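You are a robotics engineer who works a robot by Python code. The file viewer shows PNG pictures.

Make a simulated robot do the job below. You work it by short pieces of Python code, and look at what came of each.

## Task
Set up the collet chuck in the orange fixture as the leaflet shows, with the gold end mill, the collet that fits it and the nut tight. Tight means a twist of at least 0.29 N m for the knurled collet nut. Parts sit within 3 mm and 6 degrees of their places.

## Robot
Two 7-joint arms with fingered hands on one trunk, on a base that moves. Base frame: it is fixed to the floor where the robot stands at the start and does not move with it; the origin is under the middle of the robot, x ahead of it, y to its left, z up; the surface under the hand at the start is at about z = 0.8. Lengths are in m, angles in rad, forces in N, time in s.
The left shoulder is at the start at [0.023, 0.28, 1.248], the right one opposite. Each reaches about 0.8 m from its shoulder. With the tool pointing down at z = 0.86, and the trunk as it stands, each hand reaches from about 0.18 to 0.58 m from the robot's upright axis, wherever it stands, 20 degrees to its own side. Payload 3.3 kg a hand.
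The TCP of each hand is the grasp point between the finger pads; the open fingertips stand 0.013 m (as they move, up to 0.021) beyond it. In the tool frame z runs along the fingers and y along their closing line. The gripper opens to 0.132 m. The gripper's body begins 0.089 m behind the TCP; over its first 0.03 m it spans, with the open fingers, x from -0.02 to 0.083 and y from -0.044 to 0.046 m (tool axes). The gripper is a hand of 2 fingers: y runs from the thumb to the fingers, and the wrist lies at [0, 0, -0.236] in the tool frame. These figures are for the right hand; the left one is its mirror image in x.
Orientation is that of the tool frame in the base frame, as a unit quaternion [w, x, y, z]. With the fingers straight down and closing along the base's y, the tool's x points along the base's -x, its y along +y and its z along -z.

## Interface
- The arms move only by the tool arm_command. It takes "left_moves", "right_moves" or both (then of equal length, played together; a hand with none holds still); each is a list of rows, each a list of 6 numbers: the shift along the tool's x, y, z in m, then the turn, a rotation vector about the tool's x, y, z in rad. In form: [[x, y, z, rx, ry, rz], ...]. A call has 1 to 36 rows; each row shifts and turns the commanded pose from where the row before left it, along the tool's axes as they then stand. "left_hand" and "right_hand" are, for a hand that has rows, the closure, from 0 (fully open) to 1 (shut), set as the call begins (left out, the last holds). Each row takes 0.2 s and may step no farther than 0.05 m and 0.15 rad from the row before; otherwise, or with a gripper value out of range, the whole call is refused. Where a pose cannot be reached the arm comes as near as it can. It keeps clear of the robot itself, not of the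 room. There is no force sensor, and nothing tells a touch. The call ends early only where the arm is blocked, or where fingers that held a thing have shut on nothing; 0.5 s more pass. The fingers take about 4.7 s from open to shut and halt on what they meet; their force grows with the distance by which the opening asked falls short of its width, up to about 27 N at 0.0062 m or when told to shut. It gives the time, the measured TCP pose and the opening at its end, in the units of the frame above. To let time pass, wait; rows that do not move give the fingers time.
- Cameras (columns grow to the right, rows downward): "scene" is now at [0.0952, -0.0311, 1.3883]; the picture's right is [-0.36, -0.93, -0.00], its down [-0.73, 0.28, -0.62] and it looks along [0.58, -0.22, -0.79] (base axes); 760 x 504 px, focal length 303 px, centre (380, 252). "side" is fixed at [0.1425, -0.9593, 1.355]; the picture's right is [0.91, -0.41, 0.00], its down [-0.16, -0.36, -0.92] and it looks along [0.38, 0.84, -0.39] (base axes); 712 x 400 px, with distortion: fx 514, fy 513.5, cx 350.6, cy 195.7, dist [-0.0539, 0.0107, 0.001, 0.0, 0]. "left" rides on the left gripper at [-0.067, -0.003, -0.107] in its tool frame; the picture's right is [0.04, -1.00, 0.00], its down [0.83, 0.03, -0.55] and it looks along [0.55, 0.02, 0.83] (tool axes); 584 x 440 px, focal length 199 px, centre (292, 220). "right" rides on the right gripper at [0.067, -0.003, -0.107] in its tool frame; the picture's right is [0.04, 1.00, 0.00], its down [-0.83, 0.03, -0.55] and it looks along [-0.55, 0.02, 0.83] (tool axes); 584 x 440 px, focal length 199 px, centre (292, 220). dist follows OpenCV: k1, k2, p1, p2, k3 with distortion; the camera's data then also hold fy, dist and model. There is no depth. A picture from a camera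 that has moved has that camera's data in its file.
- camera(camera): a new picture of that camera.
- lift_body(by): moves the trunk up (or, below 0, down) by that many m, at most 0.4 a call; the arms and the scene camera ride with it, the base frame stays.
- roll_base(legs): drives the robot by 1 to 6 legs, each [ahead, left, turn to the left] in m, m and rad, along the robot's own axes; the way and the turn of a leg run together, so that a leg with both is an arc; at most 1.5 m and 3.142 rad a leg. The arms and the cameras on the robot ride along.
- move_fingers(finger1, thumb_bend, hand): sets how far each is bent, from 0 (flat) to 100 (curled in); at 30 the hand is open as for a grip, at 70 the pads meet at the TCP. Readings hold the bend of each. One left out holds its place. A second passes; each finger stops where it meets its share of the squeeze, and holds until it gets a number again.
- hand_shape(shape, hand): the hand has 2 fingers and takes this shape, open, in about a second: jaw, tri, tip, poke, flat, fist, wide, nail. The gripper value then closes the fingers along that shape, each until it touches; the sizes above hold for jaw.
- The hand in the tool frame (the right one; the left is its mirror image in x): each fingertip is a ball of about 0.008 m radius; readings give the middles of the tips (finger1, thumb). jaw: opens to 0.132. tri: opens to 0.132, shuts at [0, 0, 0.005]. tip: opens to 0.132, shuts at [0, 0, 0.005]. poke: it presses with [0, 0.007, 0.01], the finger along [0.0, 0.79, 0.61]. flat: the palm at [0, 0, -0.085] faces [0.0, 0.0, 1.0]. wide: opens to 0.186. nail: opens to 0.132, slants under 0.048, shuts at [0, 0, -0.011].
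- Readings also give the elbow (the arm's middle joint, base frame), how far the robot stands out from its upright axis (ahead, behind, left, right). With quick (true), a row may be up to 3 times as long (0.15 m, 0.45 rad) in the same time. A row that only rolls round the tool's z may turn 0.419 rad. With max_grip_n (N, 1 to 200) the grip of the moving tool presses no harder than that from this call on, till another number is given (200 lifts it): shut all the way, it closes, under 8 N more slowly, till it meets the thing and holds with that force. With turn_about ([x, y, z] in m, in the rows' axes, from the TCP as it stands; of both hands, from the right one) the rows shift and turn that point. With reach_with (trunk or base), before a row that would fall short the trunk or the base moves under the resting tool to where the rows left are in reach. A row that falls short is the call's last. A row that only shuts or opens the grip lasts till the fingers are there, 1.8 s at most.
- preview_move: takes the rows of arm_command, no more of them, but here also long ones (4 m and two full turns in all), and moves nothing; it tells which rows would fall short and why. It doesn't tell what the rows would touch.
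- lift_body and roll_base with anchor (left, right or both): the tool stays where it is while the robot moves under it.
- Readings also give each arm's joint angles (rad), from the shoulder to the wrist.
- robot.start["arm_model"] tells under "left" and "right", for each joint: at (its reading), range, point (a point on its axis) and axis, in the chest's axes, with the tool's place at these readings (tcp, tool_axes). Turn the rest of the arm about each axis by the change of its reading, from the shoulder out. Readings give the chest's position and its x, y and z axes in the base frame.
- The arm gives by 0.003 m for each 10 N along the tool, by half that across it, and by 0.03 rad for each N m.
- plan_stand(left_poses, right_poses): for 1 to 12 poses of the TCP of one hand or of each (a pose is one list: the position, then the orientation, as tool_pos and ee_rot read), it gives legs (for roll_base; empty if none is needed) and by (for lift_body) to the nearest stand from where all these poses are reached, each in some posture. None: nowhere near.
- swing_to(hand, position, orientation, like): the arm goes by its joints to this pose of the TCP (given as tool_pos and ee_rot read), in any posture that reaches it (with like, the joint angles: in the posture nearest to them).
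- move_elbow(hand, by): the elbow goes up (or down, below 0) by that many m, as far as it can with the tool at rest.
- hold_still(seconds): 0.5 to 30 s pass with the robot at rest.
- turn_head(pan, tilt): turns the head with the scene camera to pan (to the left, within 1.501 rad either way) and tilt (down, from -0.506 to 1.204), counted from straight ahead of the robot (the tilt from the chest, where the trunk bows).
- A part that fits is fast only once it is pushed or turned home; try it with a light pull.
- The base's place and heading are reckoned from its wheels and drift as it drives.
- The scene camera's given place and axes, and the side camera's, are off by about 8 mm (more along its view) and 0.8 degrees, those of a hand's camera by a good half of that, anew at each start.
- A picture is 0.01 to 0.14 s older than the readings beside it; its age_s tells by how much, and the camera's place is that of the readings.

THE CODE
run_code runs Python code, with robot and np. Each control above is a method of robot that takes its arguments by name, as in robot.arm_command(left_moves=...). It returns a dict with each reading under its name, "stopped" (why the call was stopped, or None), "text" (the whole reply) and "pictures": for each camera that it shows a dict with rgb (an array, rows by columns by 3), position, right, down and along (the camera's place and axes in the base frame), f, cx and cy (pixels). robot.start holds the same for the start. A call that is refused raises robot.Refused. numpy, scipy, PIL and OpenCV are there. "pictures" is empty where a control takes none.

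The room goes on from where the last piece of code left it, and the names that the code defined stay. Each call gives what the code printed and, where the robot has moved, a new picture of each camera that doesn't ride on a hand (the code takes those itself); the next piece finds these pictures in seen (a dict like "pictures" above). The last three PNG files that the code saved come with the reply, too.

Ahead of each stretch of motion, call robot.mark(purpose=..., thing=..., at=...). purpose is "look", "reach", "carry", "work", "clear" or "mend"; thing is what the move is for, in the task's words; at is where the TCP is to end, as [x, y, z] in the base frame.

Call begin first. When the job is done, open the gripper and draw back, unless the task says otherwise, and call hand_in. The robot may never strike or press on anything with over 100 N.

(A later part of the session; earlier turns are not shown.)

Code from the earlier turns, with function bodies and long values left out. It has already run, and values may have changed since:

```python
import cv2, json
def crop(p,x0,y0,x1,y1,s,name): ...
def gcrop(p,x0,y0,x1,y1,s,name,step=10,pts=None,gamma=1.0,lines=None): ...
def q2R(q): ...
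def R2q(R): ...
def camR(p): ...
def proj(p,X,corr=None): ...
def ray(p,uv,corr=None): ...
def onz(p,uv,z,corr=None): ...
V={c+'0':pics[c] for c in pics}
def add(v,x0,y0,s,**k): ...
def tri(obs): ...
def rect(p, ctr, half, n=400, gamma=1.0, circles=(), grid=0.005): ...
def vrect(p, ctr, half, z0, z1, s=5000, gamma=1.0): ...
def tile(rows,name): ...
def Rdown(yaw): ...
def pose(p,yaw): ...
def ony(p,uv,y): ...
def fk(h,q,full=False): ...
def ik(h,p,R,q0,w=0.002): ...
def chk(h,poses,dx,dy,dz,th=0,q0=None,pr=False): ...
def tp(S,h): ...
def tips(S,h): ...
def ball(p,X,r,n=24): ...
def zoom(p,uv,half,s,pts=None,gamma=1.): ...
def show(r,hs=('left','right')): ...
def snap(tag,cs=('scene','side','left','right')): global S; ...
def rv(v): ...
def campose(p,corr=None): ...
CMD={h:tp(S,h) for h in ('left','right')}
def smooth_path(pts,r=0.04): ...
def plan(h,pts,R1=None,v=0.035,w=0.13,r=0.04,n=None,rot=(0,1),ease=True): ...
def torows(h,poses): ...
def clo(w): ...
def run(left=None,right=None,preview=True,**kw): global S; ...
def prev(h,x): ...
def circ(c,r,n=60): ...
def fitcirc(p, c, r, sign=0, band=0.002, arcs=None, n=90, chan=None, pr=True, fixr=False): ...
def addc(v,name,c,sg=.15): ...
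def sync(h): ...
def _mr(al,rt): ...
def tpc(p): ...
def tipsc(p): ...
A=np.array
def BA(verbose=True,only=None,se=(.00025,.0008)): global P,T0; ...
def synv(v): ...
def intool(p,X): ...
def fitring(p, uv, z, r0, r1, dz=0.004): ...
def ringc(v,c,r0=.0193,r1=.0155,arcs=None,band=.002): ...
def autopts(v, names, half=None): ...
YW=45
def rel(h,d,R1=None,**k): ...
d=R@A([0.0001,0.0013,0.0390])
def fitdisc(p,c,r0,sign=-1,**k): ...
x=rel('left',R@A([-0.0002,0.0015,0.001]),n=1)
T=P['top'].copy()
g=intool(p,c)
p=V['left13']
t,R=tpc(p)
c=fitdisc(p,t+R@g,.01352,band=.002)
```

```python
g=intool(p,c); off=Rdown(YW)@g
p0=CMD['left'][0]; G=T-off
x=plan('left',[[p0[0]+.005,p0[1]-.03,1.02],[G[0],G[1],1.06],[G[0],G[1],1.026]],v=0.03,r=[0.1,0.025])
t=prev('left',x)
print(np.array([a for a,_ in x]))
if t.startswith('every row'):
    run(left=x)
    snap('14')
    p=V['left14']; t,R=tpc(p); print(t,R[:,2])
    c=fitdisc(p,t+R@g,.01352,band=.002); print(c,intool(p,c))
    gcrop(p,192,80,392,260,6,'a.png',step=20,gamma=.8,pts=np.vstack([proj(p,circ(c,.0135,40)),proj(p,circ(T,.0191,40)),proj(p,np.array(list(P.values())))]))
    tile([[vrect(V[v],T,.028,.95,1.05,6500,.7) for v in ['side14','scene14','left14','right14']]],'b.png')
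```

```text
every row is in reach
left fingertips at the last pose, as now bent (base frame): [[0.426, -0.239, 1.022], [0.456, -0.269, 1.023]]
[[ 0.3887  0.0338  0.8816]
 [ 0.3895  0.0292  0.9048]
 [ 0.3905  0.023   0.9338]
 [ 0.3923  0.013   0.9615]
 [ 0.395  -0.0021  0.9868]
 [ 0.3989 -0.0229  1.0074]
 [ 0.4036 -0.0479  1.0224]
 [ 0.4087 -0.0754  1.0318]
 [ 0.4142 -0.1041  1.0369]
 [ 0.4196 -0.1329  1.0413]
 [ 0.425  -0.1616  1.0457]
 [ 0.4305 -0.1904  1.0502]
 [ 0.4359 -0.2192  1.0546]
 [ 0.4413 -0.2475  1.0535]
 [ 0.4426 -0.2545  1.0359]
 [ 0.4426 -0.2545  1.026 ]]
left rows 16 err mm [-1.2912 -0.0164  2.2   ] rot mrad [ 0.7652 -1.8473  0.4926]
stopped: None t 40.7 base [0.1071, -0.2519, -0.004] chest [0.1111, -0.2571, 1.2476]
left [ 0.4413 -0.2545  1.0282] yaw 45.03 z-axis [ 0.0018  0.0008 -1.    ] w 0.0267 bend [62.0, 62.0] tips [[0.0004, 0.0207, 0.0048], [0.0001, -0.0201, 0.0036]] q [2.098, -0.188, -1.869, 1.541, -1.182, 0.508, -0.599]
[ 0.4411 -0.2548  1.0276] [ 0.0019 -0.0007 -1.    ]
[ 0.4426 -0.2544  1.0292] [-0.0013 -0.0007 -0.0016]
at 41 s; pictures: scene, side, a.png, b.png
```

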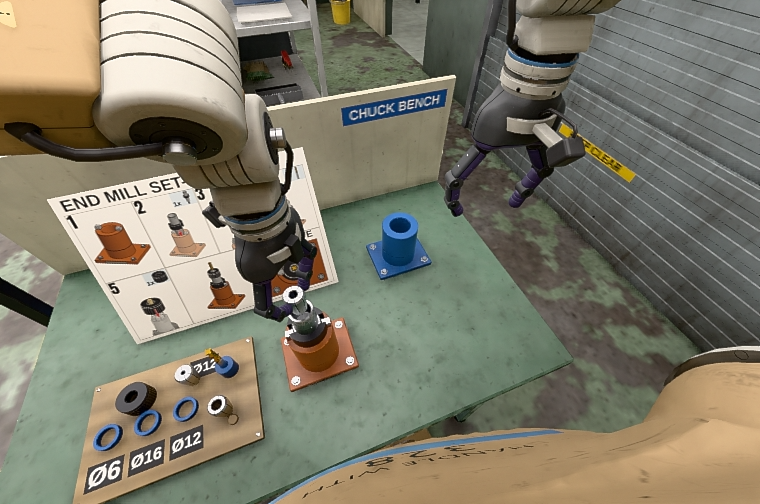

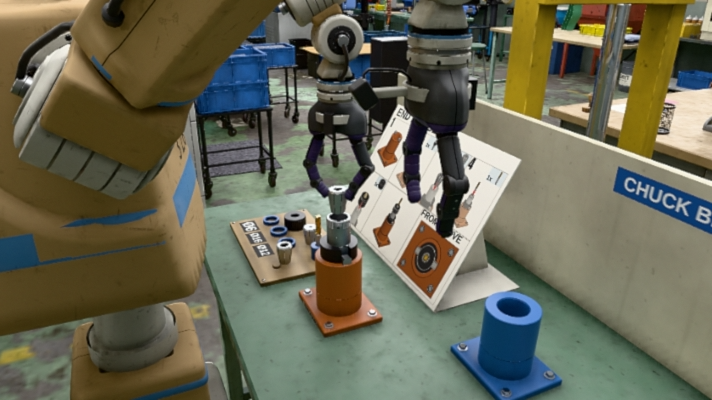

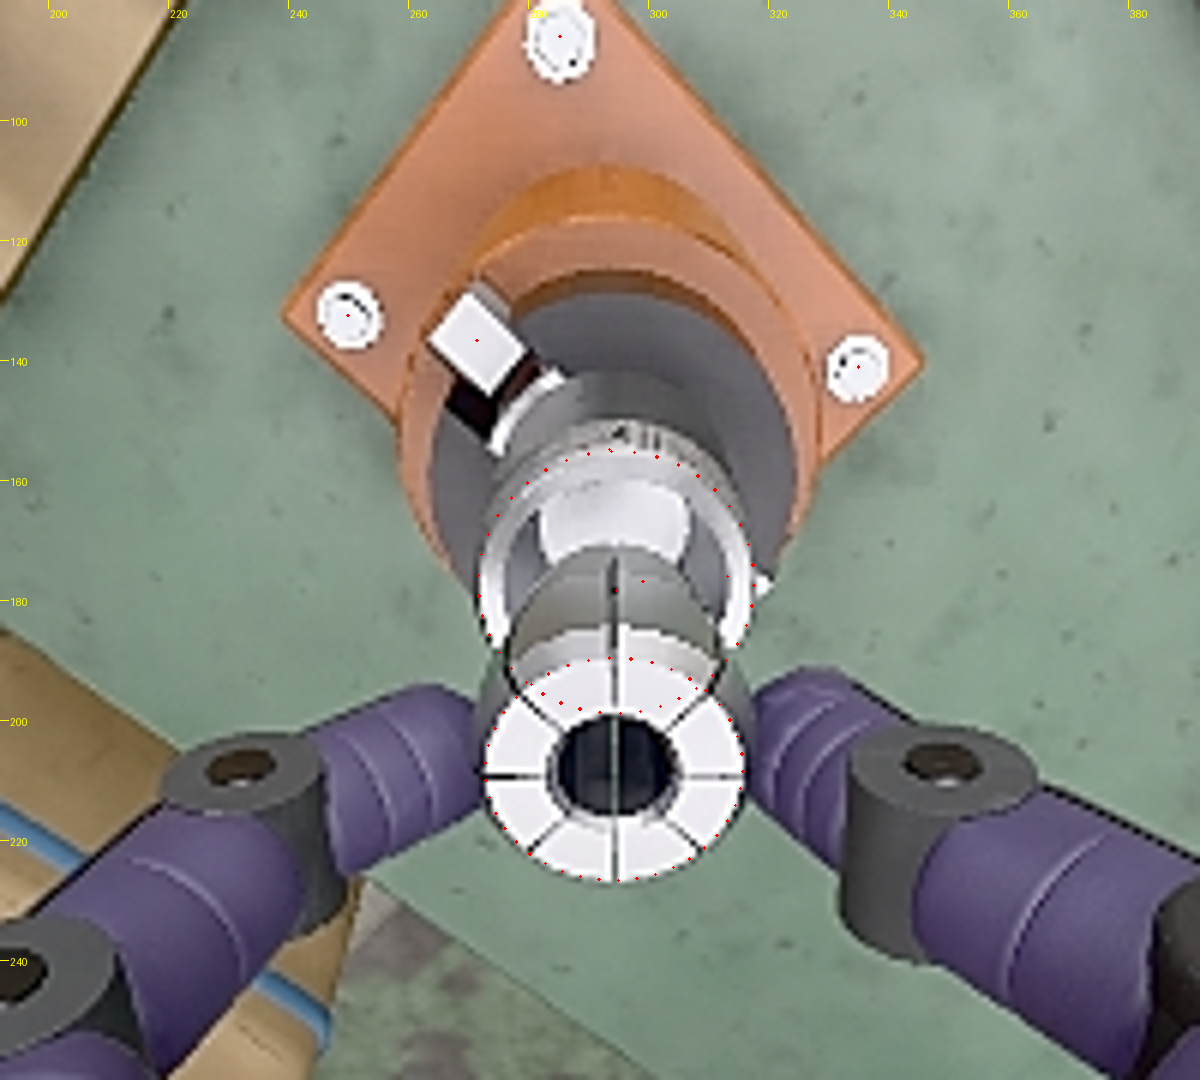

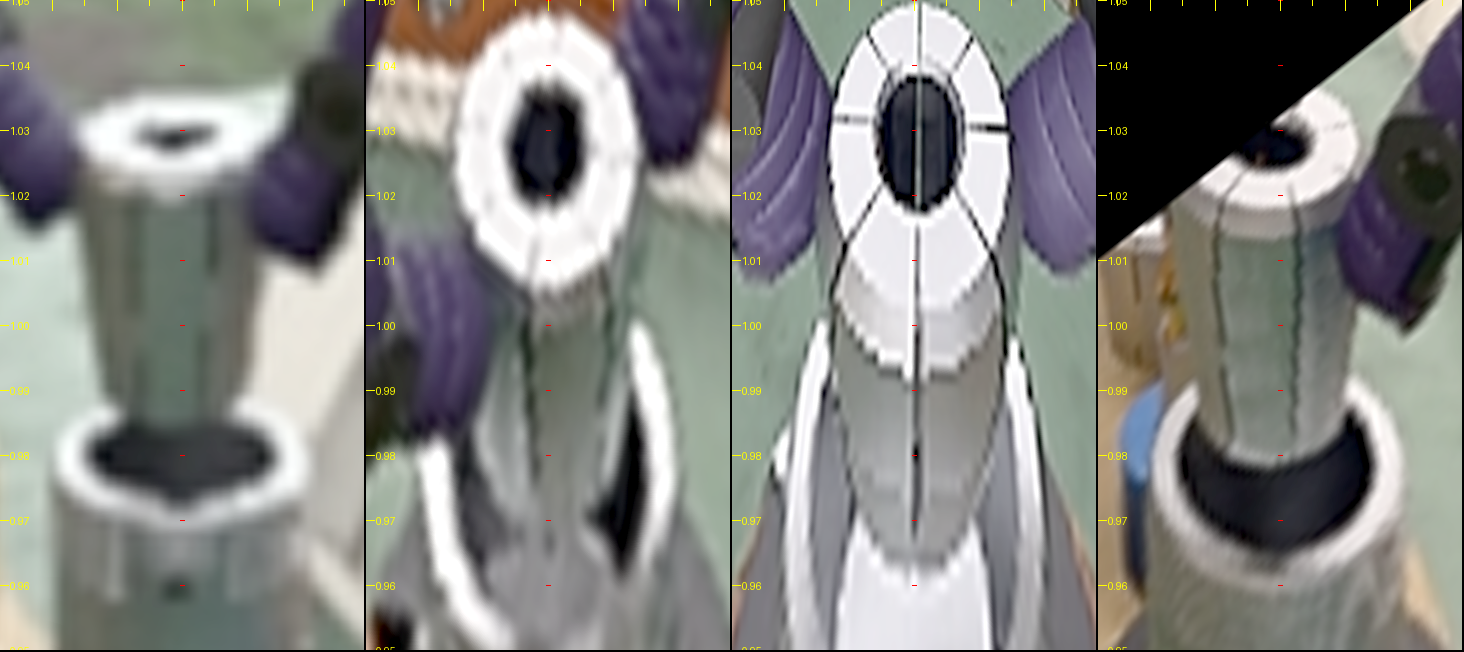

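```python
add('left14',192,80,6,fFL=(561,38),fNL=(350,314),fFR=(857,367),kL=(478,342))
cc,r=fitcirc(p,T,.0191,-1,arcs=[(-70,160)],band=.0012); addc('left14','top',cc,.3)
p0=CMD['left'][0]
x=plan('left',[p0+[.0011,.0002,-.008],p0+[.0011,.0002,-.0335]],v=0.008,r=.004)
run(left=x)
snap('15')
p=V['left15']; t,R=tpc(p); print(t,R[:,2])
c=fitdisc(p,t+R@g,.01352,band=.002); print(c,intool(p,c))
tile([[vrect(V[v],T,.03,.95,1.03,6500,.7) for v in ['side15','scene15','left15','right15']]],'b.png')
```

```text
circle [ 0.4436 -0.2545  0.9803] r 0.01891 mad mm 0.120
left rows 6 err mm [-0.7912 -1.9164  1.    ] rot mrad [ 0.7652 -1.8473  0.4926]
stopped: None t 42.3 base [0.1071, -0.2519, -0.004] chest [0.111, -0.257, 1.2476]
left [ 0.4429 -0.2562  0.9935] yaw 45.03 z-axis [ 0.0018  0.0008 -1.    ] w 0.0267 bend [62.0, 62.0] tips [[0.0005, 0.022, 0.0057], [0.0001, -0.0201, 0.0036]] q [2.021, -0.202, -1.915, 1.539, -1.147, 0.435, -0.592]
[ 0.4445 -0.2525  0.9948] [ 0.0018  0.0002 -1.    ]
[ 0.4459 -0.2521  0.9965] [-0.0013 -0.0006 -0.0017]
at 42 s; pictures: scene, side, b.png
```

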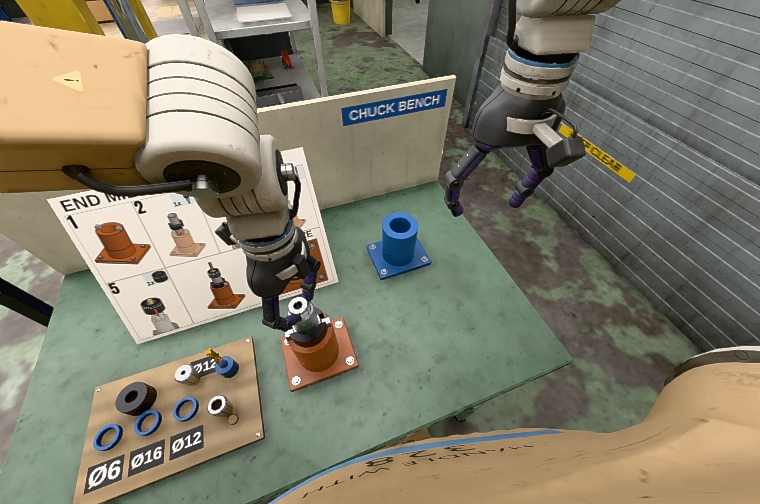

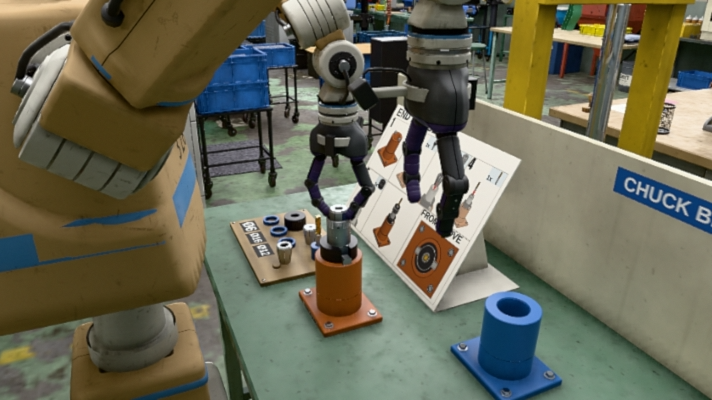

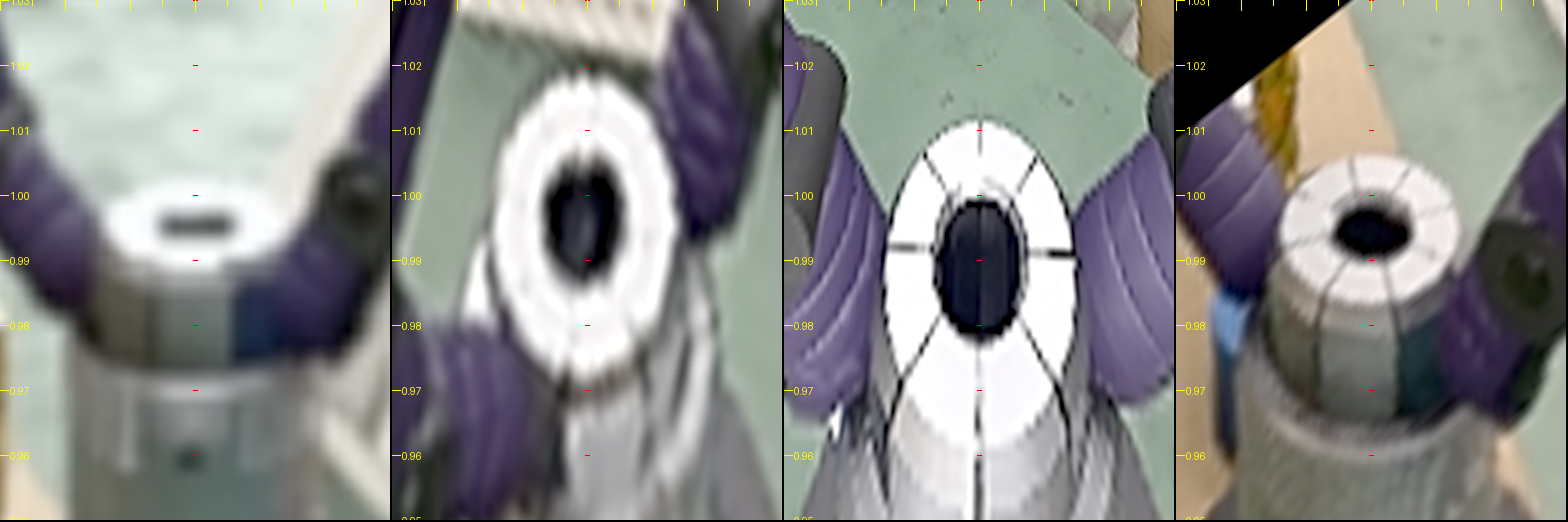

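```python
robot.mark(purpose='clear',thing='12 mm collet in the chuck',at=[float(T[0]),float(T[1]),1.03])
run(left=[CMD['left']],left_hand=clo(0.040))
snap('16')
tile([[vrect(V[v],T,.03,.95,1.03,6500,.7) for v in ['side16','scene16','left16','right16']]],'b.png')
```

```text
left rows 1 err mm [-0.5912 -1.6164  0.7   ] rot mrad [ 0.7652 -1.8473  0.4926]
stopped: None t 43.2 base [0.1071, -0.2519, -0.004] chest [0.1111, -0.2571, 1.2476]
left [ 0.4431 -0.2559  0.9932] yaw 45.03 z-axis [ 0.0018  0.0008 -1.    ] w 0.0401 bend [58.0, 58.0] tips [[0.0001, 0.0284, 0.005], [-0.0003, -0.0286, 0.0052]] q [2.019, -0.201, -1.915, 1.543, -1.147, 0.431, -0.592]
at 43 s; pictures: scene, side, b.png
```

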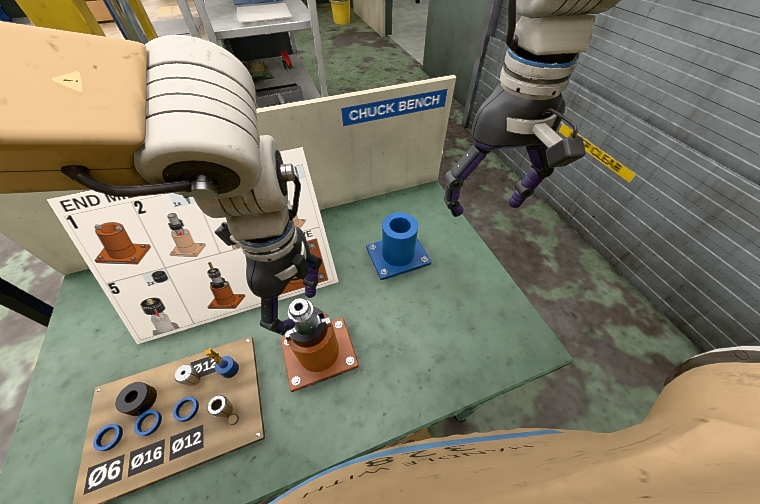

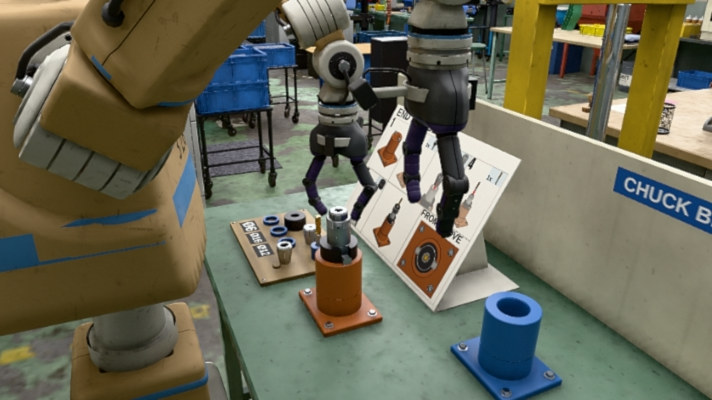

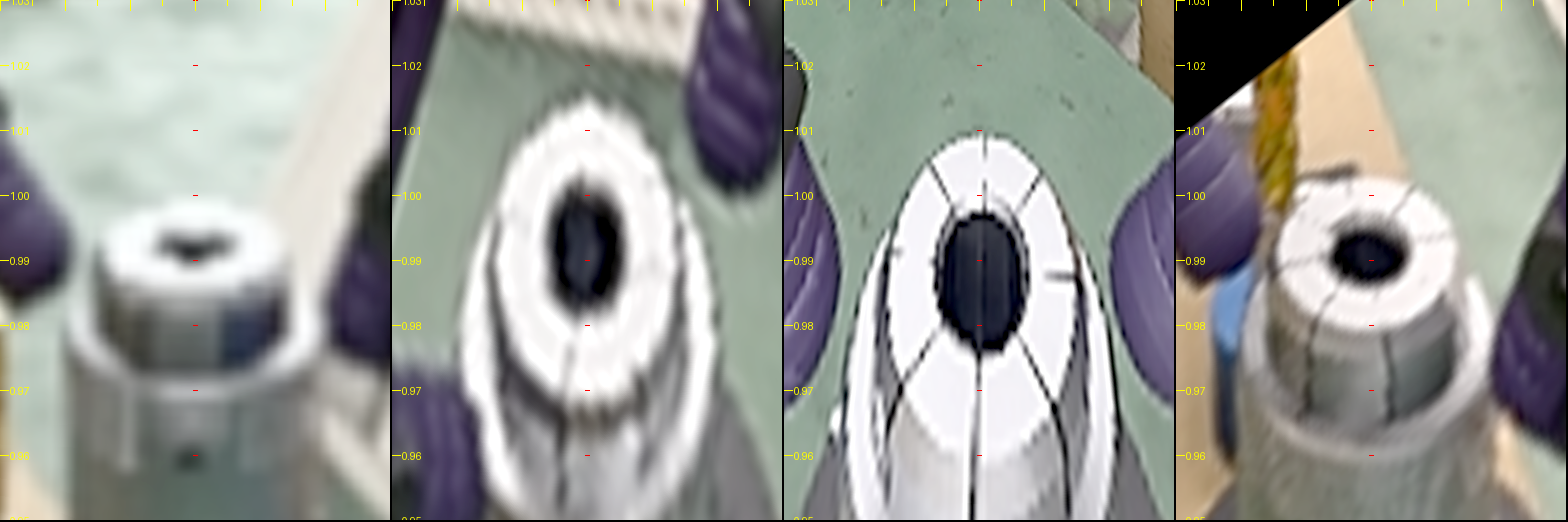

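```python
Hh=P['hold']
for dz in (.024,.028,.032,.036,.04):
    print(dz,end=' '); fitcirc(V['right2'],Hh-[0,0,dz],.012,-1,band=.003,arcs=[(-85,85)])
print(Hh)
# flatten the leaflet from the sharpest view
def flat(p,u0,u1,v0,v1,s=6000):
    O=P['lBL']; ex=P['lBR']-P['lBL']; ey=P['lTL']-P['lBL']; W=np.linalg.norm(ex);Hh=np.linalg.norm(ey)
    w=int((u1-u0)*W*s);h=int((v1-v0)*Hh*s)
    u=u0+(np.arange(w)+.5)/w*(u1-u0); v=v1-(np.arange(h)+.5)/h*(v1-v0)
    X=O+u[None,:,None]*ex+v[:,None,None]*ey
    uv=proj(p,X.reshape(-1,3)).reshape(h,w,2).astype(np.float32)-.5
    return cv2.remap(p['rgb'],uv[...,0],uv[...,1],cv2.INTER_CUBIC)
tile([[flat(V['right3'],.75,1,.45,.9),flat(V['scene9'],.25,.5,.02,.47)][0:1]+[flat(V['scene9'],.38,.63,.02,.47)]],'a.png')
tile([[flat(V['right2'],.75,1,.45,.9),flat(V['right8'],.38,.63,.02,.47)]],'b.png')
```

```text
0.024 circle [ 0.6108 -0.4941  0.9559] r 0.01165 mad mm 0.078
0.028 circle [ 0.6123 -0.4941  0.9519] r 0.01192 mad mm 0.074
0.032 circle [ 0.6139 -0.4941  0.9479] r 0.01219 mad mm 0.077
0.036 circle [ 0.6154 -0.494   0.9439] r 0.01248 mad mm 0.075
0.04 circle [ 0.617  -0.494   0.9399] r 0.01275 mad mm 0.085
[ 0.6122 -0.4941  0.9799]
at 43 s; pictures: a.png, b.png
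```

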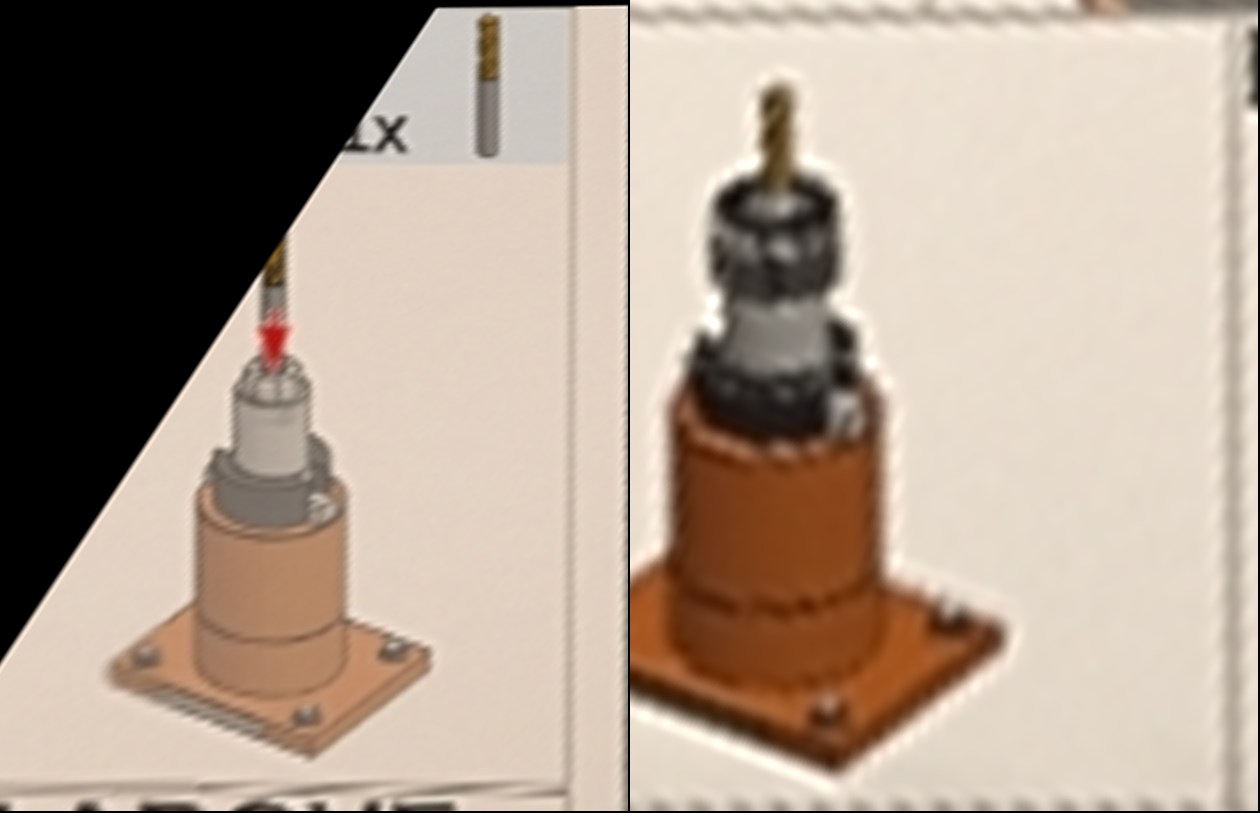

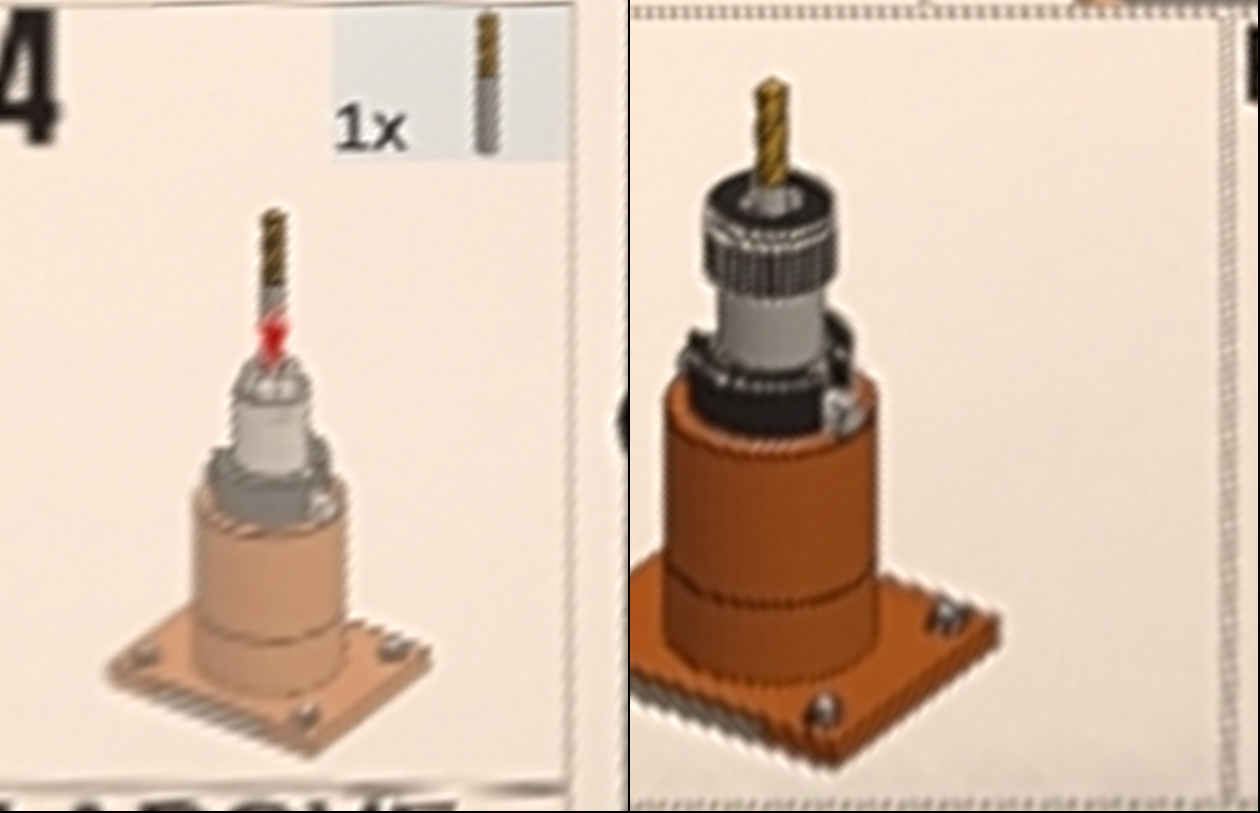

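```python
M=P['mill'].copy(); p0=CMD['left'][0]
x=plan('left',[p0+[0,0,.045],[M[0]+.0008,M[1],1.0],[M[0]+.0008,M[1],0.925]],v=0.03,r=[0.022,0.05])
t=prev('left',x); print(np.array([a for a,_ in x]))
if t.startswith('every row'):
    robot.mark(purpose='reach',thing='gold end mill',at=[float(M[0]),float(M[1]),0.884])
    run(left=x)
    snap('17')
    p=V['left17']; t,R=tpc(p); print(t,R[:,2])
    gcrop(p,132,20,452,280,4,'a.png',step=20,gamma=.8,pts=np.vstack([proj(p,circ(M,.006,20)),proj(p,np.array(list(P.values())))]))
    CT=A([T[0],T[1],.992])
    tile([[vrect(V[v],M,.02,.80,.94,5000,.7) for v in ['side17','scene17','left17','left10','side0','scene0']],[rect(V[v],CT,.025,400,circles=(.006,.0135)) for v in ['side17','scene17','right17']]],'b.png')
```

```text
every row is in reach
left fingertips at the last pose, as now bent (base frame): [[0.449, -0.07, 0.921], [0.49, -0.111, 0.921]]
[[ 0.4437 -0.2543  1.0041]
 [ 0.4441 -0.2521  1.0269]
 [ 0.4482 -0.2262  1.0311]
 [ 0.4528 -0.1983  1.0248]
 [ 0.4573 -0.1704  1.0184]
 [ 0.4618 -0.1425  1.0121]
 [ 0.4662 -0.1157  1.0025]
 [ 0.4693 -0.0963  0.9819]
 [ 0.4704 -0.0896  0.9539]
 [ 0.4704 -0.0895  0.9346]
 [ 0.4704 -0.0895  0.925 ]]
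left rows 11 err mm [-0.9105  0.9883  2.1   ] rot mrad [ 0.7652 -1.8473  0.4926]
stopped: None t 46.4 base [0.1071, -0.2519, -0.004] chest [0.1108, -0.2548, 1.2483]
left [ 0.4695 -0.0885  0.9271] yaw 45.03 z-axis [ 0.0018  0.0008 -1.    ] w 0.0398 bend [58.0, 58.0] tips [[0.0002, 0.0278, 0.0058], [-0.0003, -0.0286, 0.0052]] q [1.916, 0.272, -2.126, 1.862, -1.042, 0.175, -0.808]
[ 0.4707 -0.089   0.9264] [ 0.0003  0.0009 -1.    ]
at 46 s; pictures: scene, side, a.png, b.png
```

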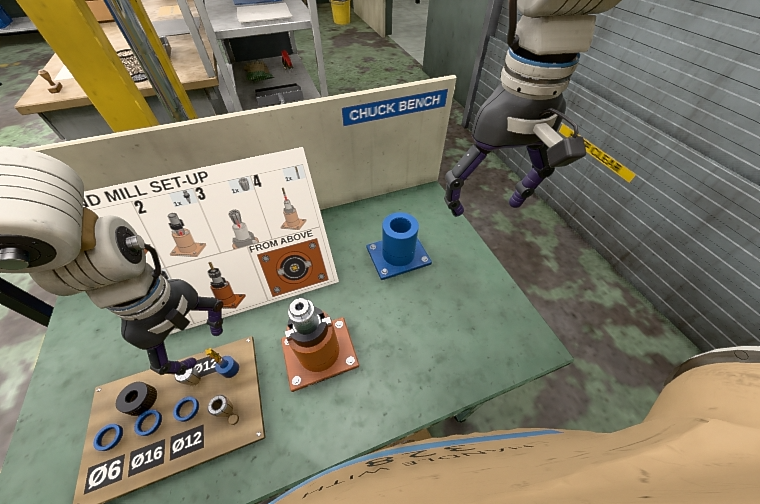

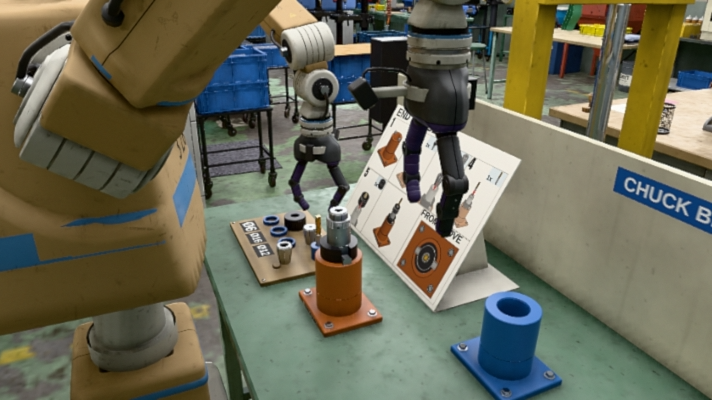

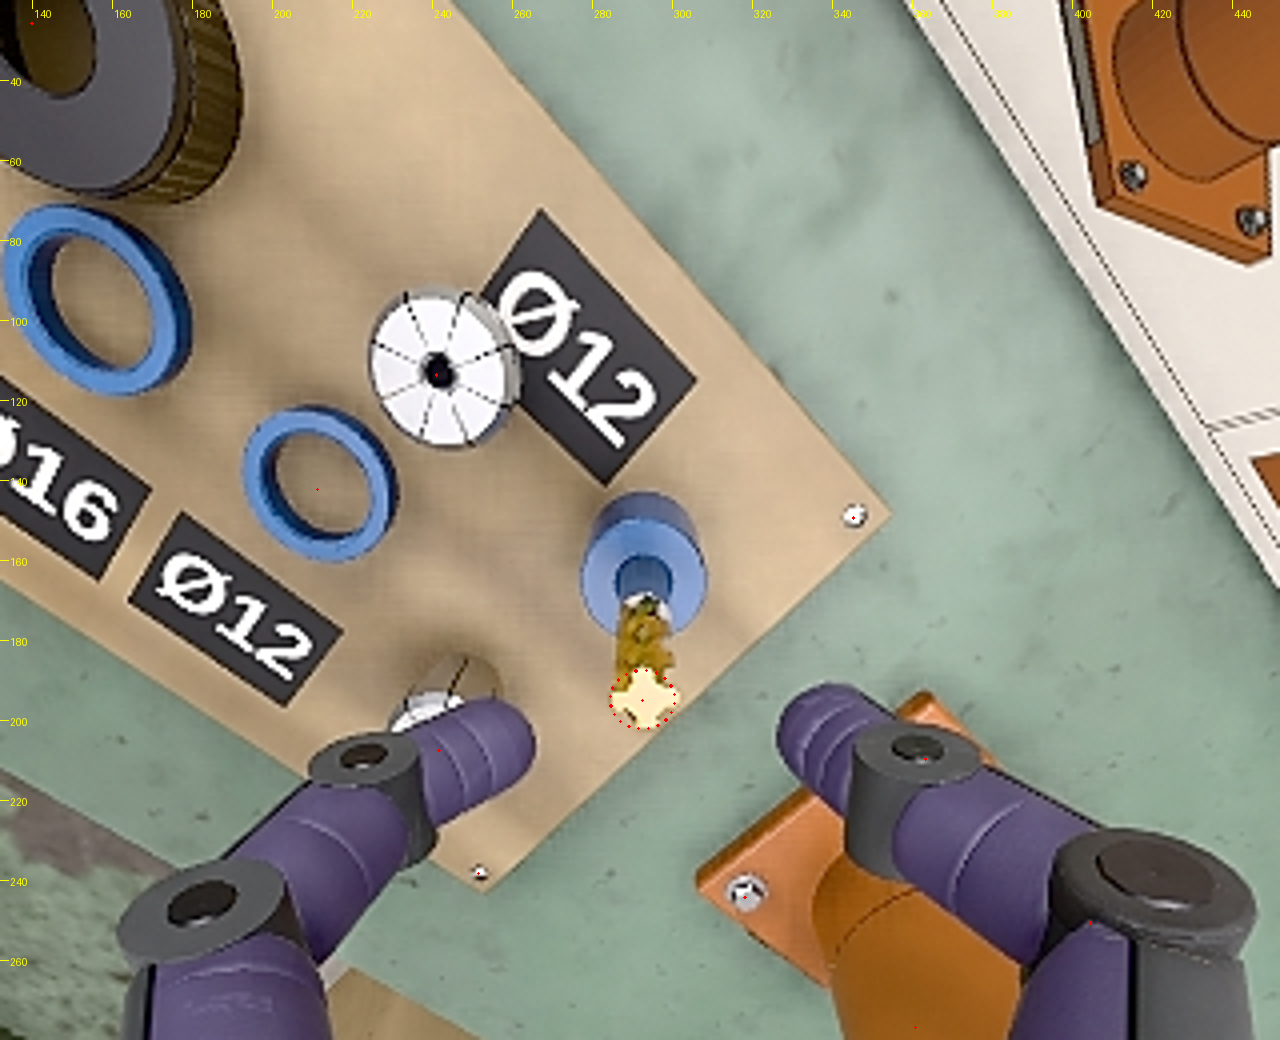

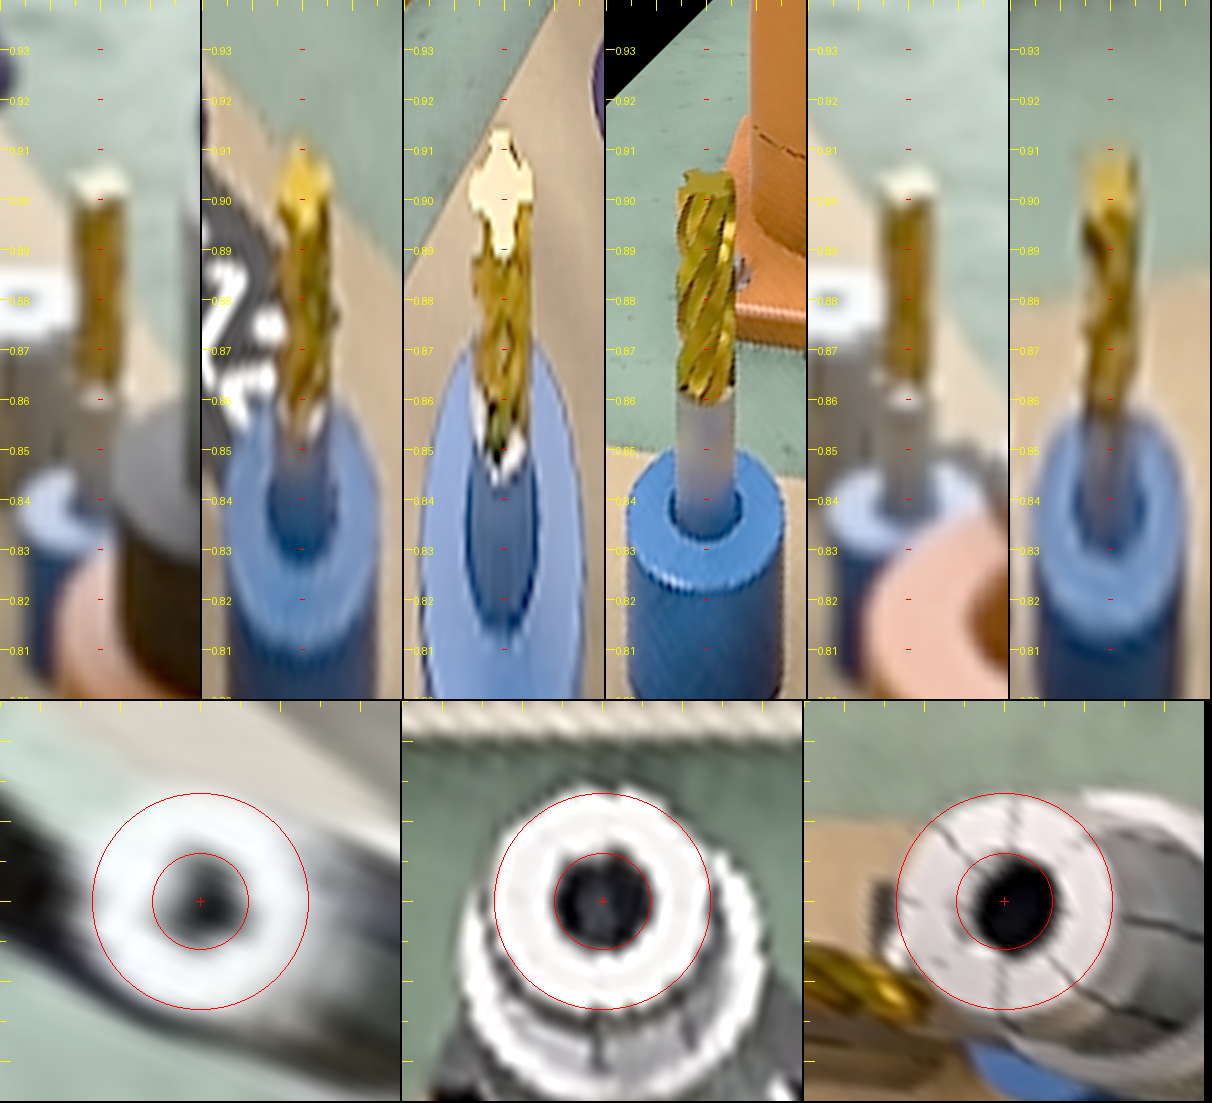

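```python
add('left17',132,20,4,sFR=(855,515),sNR=(480,873),fNL=(746,892),mill=(644,698),c6=(439,370))
cc,r=fitcirc(p,P['c6'],.0135,-1,band=.0015); addc('left17','c6',cc,.2)
cc,r=fitcirc(p,P['nut'],.0103,1,band=.002); addc('left17','nut',cc,.2)
for v in ['left11']:
    cc,r=fitcirc(V[v],P['c6'],.0135,-1,band=.0015); addc(v,'c6',cc,.3)
    cc,r=fitcirc(V[v],P['nut'],.0103,1,band=.002); addc(v,'nut',cc,.2)
addc('left10','mill',P['mill']+[0,0,-.0002],.4)
BA(only=['top','bore','mill','nut','sNR'],se=(.0009,.001))
print(p['e'],intool(p,P['mill']),intool(p,P['mill']-[0,0,.025]))
for k in ('12','13','14','15'):
    q=V['left'+k]; t,R=tpc(q); print(intool(q,fitdisc(q,t+R@g+q.get('e',np.zeros(6))[:3],.01352,band=.002)))
fitcirc(V['left11'],P['c12'],.0135,-1,band=.001)
```

```text
circle [ 0.4761 -0.0255  0.8485] r 0.01354 mad mm 0.074
circle [0.4708 0.0618 0.838 ] r 0.01041 mad mm 0.076
circle [ 0.476  -0.0248  0.8485] r 0.01347 mad mm 0.080
circle [0.4705 0.0628 0.838 ] r 0.01037 mad mm 0.026
scene [ 0.0064 -0.0059 -0.0038  0.0022 -0.004   0.0025] [0.001  0.0013 0.0011 0.0019 0.0016 0.0015]
side [ 0.002   0.0034  0.0141 -0.0055  0.0078 -0.0001] [0.0014 0.0016 0.0012 0.0017 0.0013 0.0018]
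left [-0.0012  0.0026 -0.0023 -0.0025 -0.0019 -0.002 ] [0.0005 0.0008 0.001  0.0015 0.0016 0.0011]
right [ 0.0019  0.0016 -0.0015  0.0005 -0.0002 -0.0057] [0.0005 0.0007 0.001  0.0014 0.0012 0.0015]
T0 [-0.0015  0.001   0.0009]
bore [ 0.4436 -0.2537  0.9109] [0.0004 0.0004 0.001 ]
mill [ 0.4697 -0.0892  0.9034] [0.0005 0.0004 0.0011]
nut [0.4705 0.0627 0.8384] [0.0005 0.0005 0.0012]
sNR [ 0.3427 -0.1251  0.8091] [0.0005 0.0005 0.0011]
top [ 0.4437 -0.2543  0.9804] [0.0004 0.0004 0.001 ]
rms 0.6339439202986832 [('scene0', 'r6', array([-2.6, -0.5])), ('scene0', 'kL', array([-0.1, -2.9])), ('side0', 'fNL', array([0.8, 2.8]))]
fix [-0.3 -0.4 -1.1 -1.   0.4 -0.1  0.2 -0.5  1.4 -0.2  1.5  0.1  0.1 -0.2  2.4  0.  -0.5  0.4 -1.4  0.7  0.7 -2.  -1.7  0.   0.4  0.   0.6  0.5]
view noise rms mm/mrad [0.3438 0.3203 0.447  0.4303 0.1794 0.2875]
[-0.0003  0.0002  0.0005 -0.0002  0.0002 -0.0005] [0.0008 0.0002 0.0235] [0.0008 0.0002 0.0485]
[-0.0014 -0.0007 -0.0022]
[-0.0013 -0.0007 -0.0017]
[-0.0016 -0.0007 -0.0022]
[-0.0016 -0.0006 -0.0025]
circle [0.3894 0.0351 0.8488] r 0.01354 mad mm 0.078
at 46 s; pictures: none, as the robot has not moved
```

```python
def toolplane(p,x,s=7000,yr=(-.1,.1),zr=(-.06,.02)):
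    t,R=tpc(p); q=dict(p); q['e']=np.zeros(6); q['stand']=1
    w=int((yr[1]-yr[0])*s);h=int((zr[1]-zr[0])*s)
    y=yr[0]+(np.arange(w)+.5)/s; z=zr[0]+(np.arange(h)+.5)/s
    X=t+R[:,0]*x+y[None,:,None]*R[:,1]+z[:,None,None]*R[:,2]
    uv=proj(q,X.reshape(-1,3)).reshape(h,w,2).astype(np.float32)-.5
    im=cv2.remap(p['rgb'],uv[...,0],uv[...,1],cv2.INTER_CUBIC); im=(255*(im/255.)**.55).astype(np.uint8)
    for zz in np.arange(zr[0],zr[1]-1e-6,.01): im[int(round((zz-zr[0])*s)),::4]=(255,0,0)
    for yy in np.arange(yr[0],yr[1]-1e-6,.01): im[::4,int(round((yy-yr[0])*s))]=(255,0,0)
    return im
tile([[toolplane(V['right0'],.011)],[toolplane(V['left0'],-.011)]],'a.png')
tile([[toolplane(V['right3'],.011)],[toolplane(V['left10'],-.011)]],'b.png')
print(V['right3']['S']['right_fingertips'],V['left10']['S']['left_fingertips'])
```

```text
[[-0.0001, 0.0362, 0.0044], [-0.0001, -0.0357, 0.0049]] [[-0.0006, 0.0339, 0.0048], [-0.0003, -0.0352, 0.0053]]
at 46 s; pictures: a.png, b.png
```

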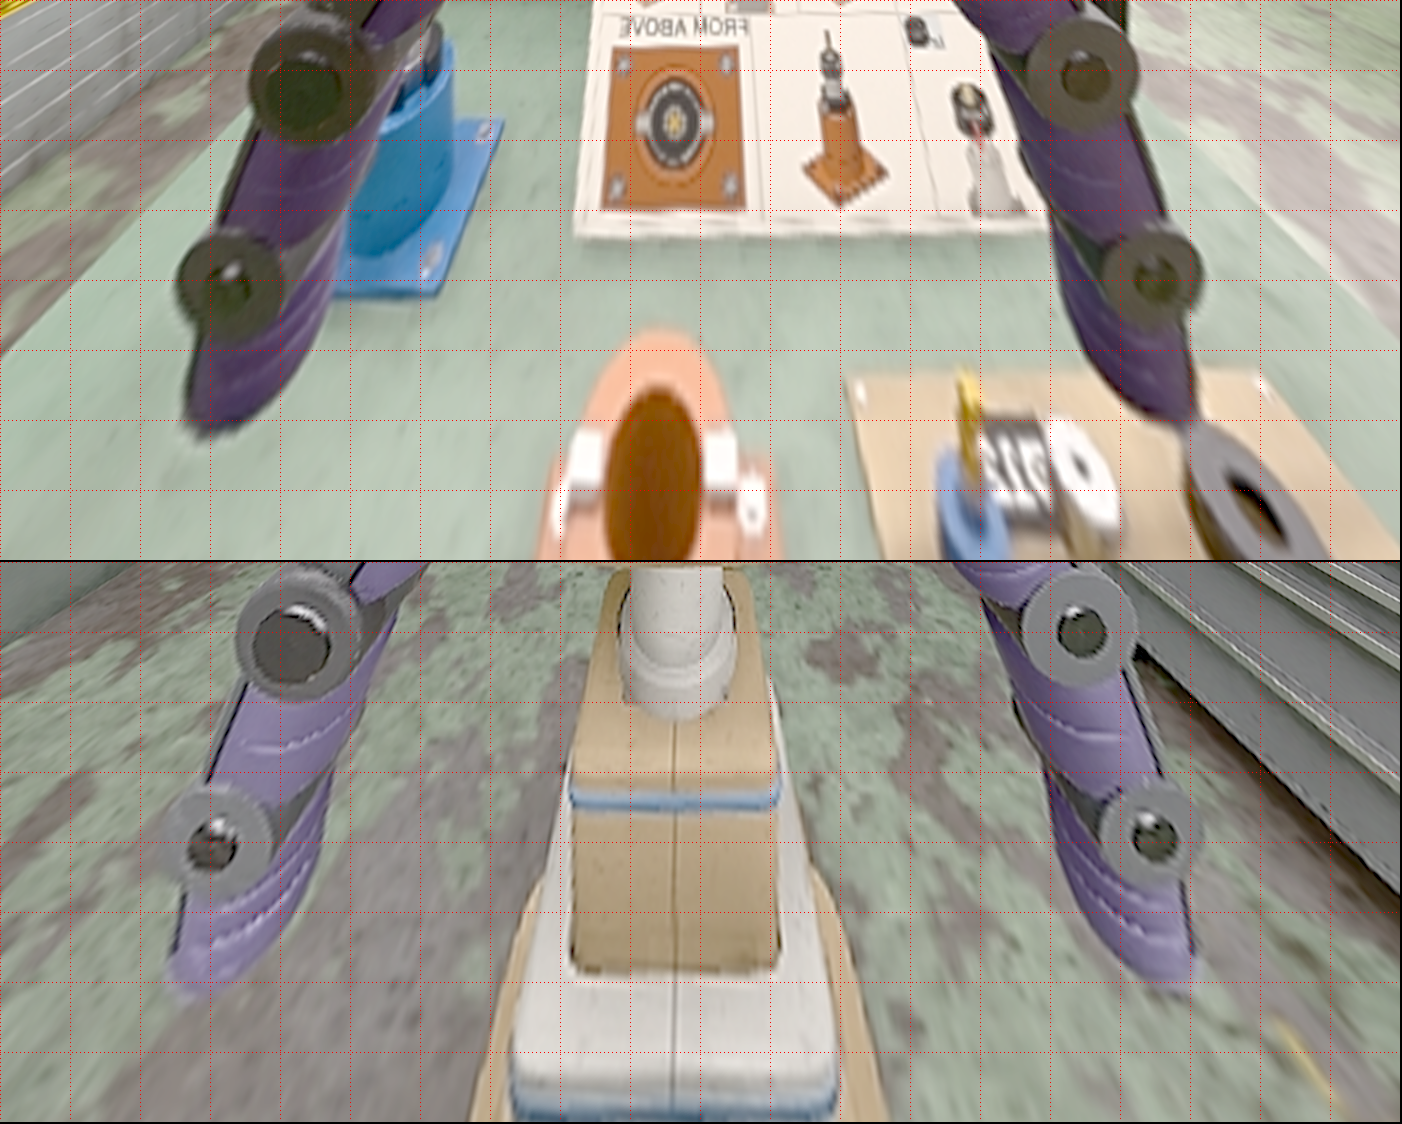

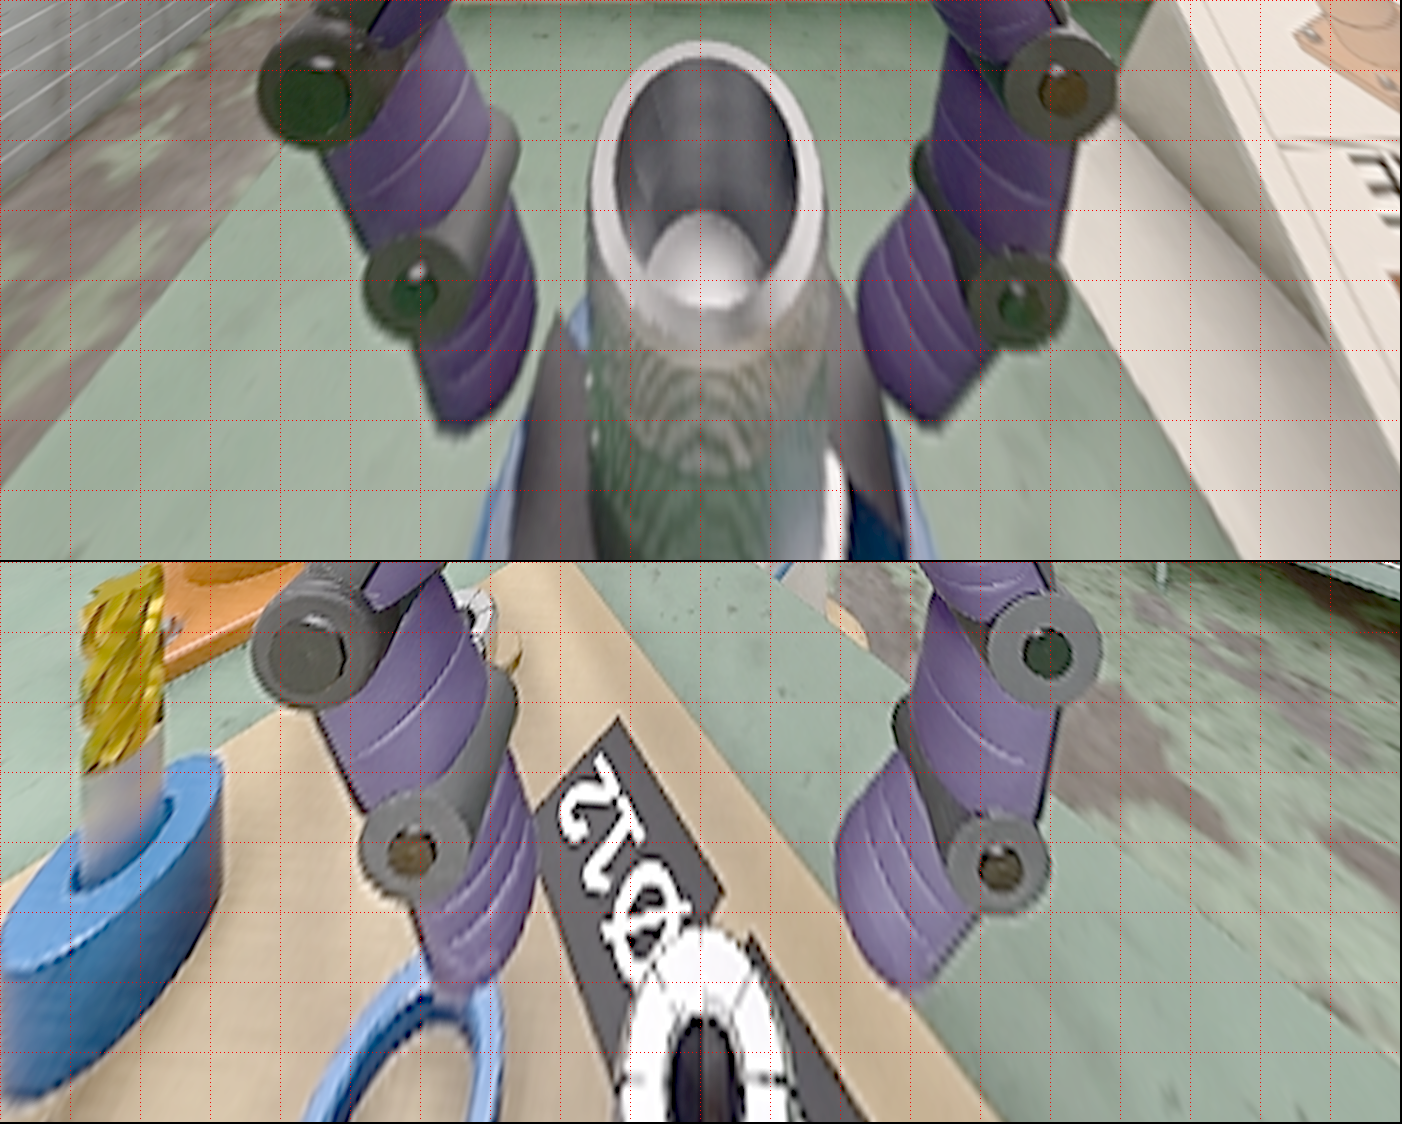

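```python
t,R=tpc(p)
d=R@A([0.0013,0.0015,0.0425]); p0=CMD['left'][0]
run(left=plan('left',[p0+[d[0],d[1],-.01],p0+d],v=0.014,r=.004),left_hand=clo(0.024))
snap('18')
p=V['left18']; t,R=tpc(p); print(t,R[:,2])
gcrop(p,212,100,372,260,7,'a.png',step=20,gamma=.8,pts=np.vstack([proj(p,circ(P['mill'],.006,20)),proj(p,np.array(list(P.values())))]))
```

```text
left rows 5 err mm [-0.9424 -1.293   0.7004] rot mrad [ 0.7652 -1.8473  0.4926]
stopped: None t 47.8 base [0.1071, -0.2519, -0.004] chest [0.1109, -0.2548, 1.2483]
left [ 0.4675 -0.0906  0.8832] yaw 45.03 z-axis [ 0.0018  0.0008 -1.    ] w 0.0246 bend [63.0, 62.0] tips [[-0.0002, 0.0184, 0.0054], [0.0003, -0.0197, 0.0045]] q [1.806, 0.248, -2.166, 1.808, -0.998, 0.086, -0.834]
[ 0.4689 -0.0898  0.8834] [ 0.0016  0.0003 -1.    ]
at 48 s; pictures: scene, side, a.png
```

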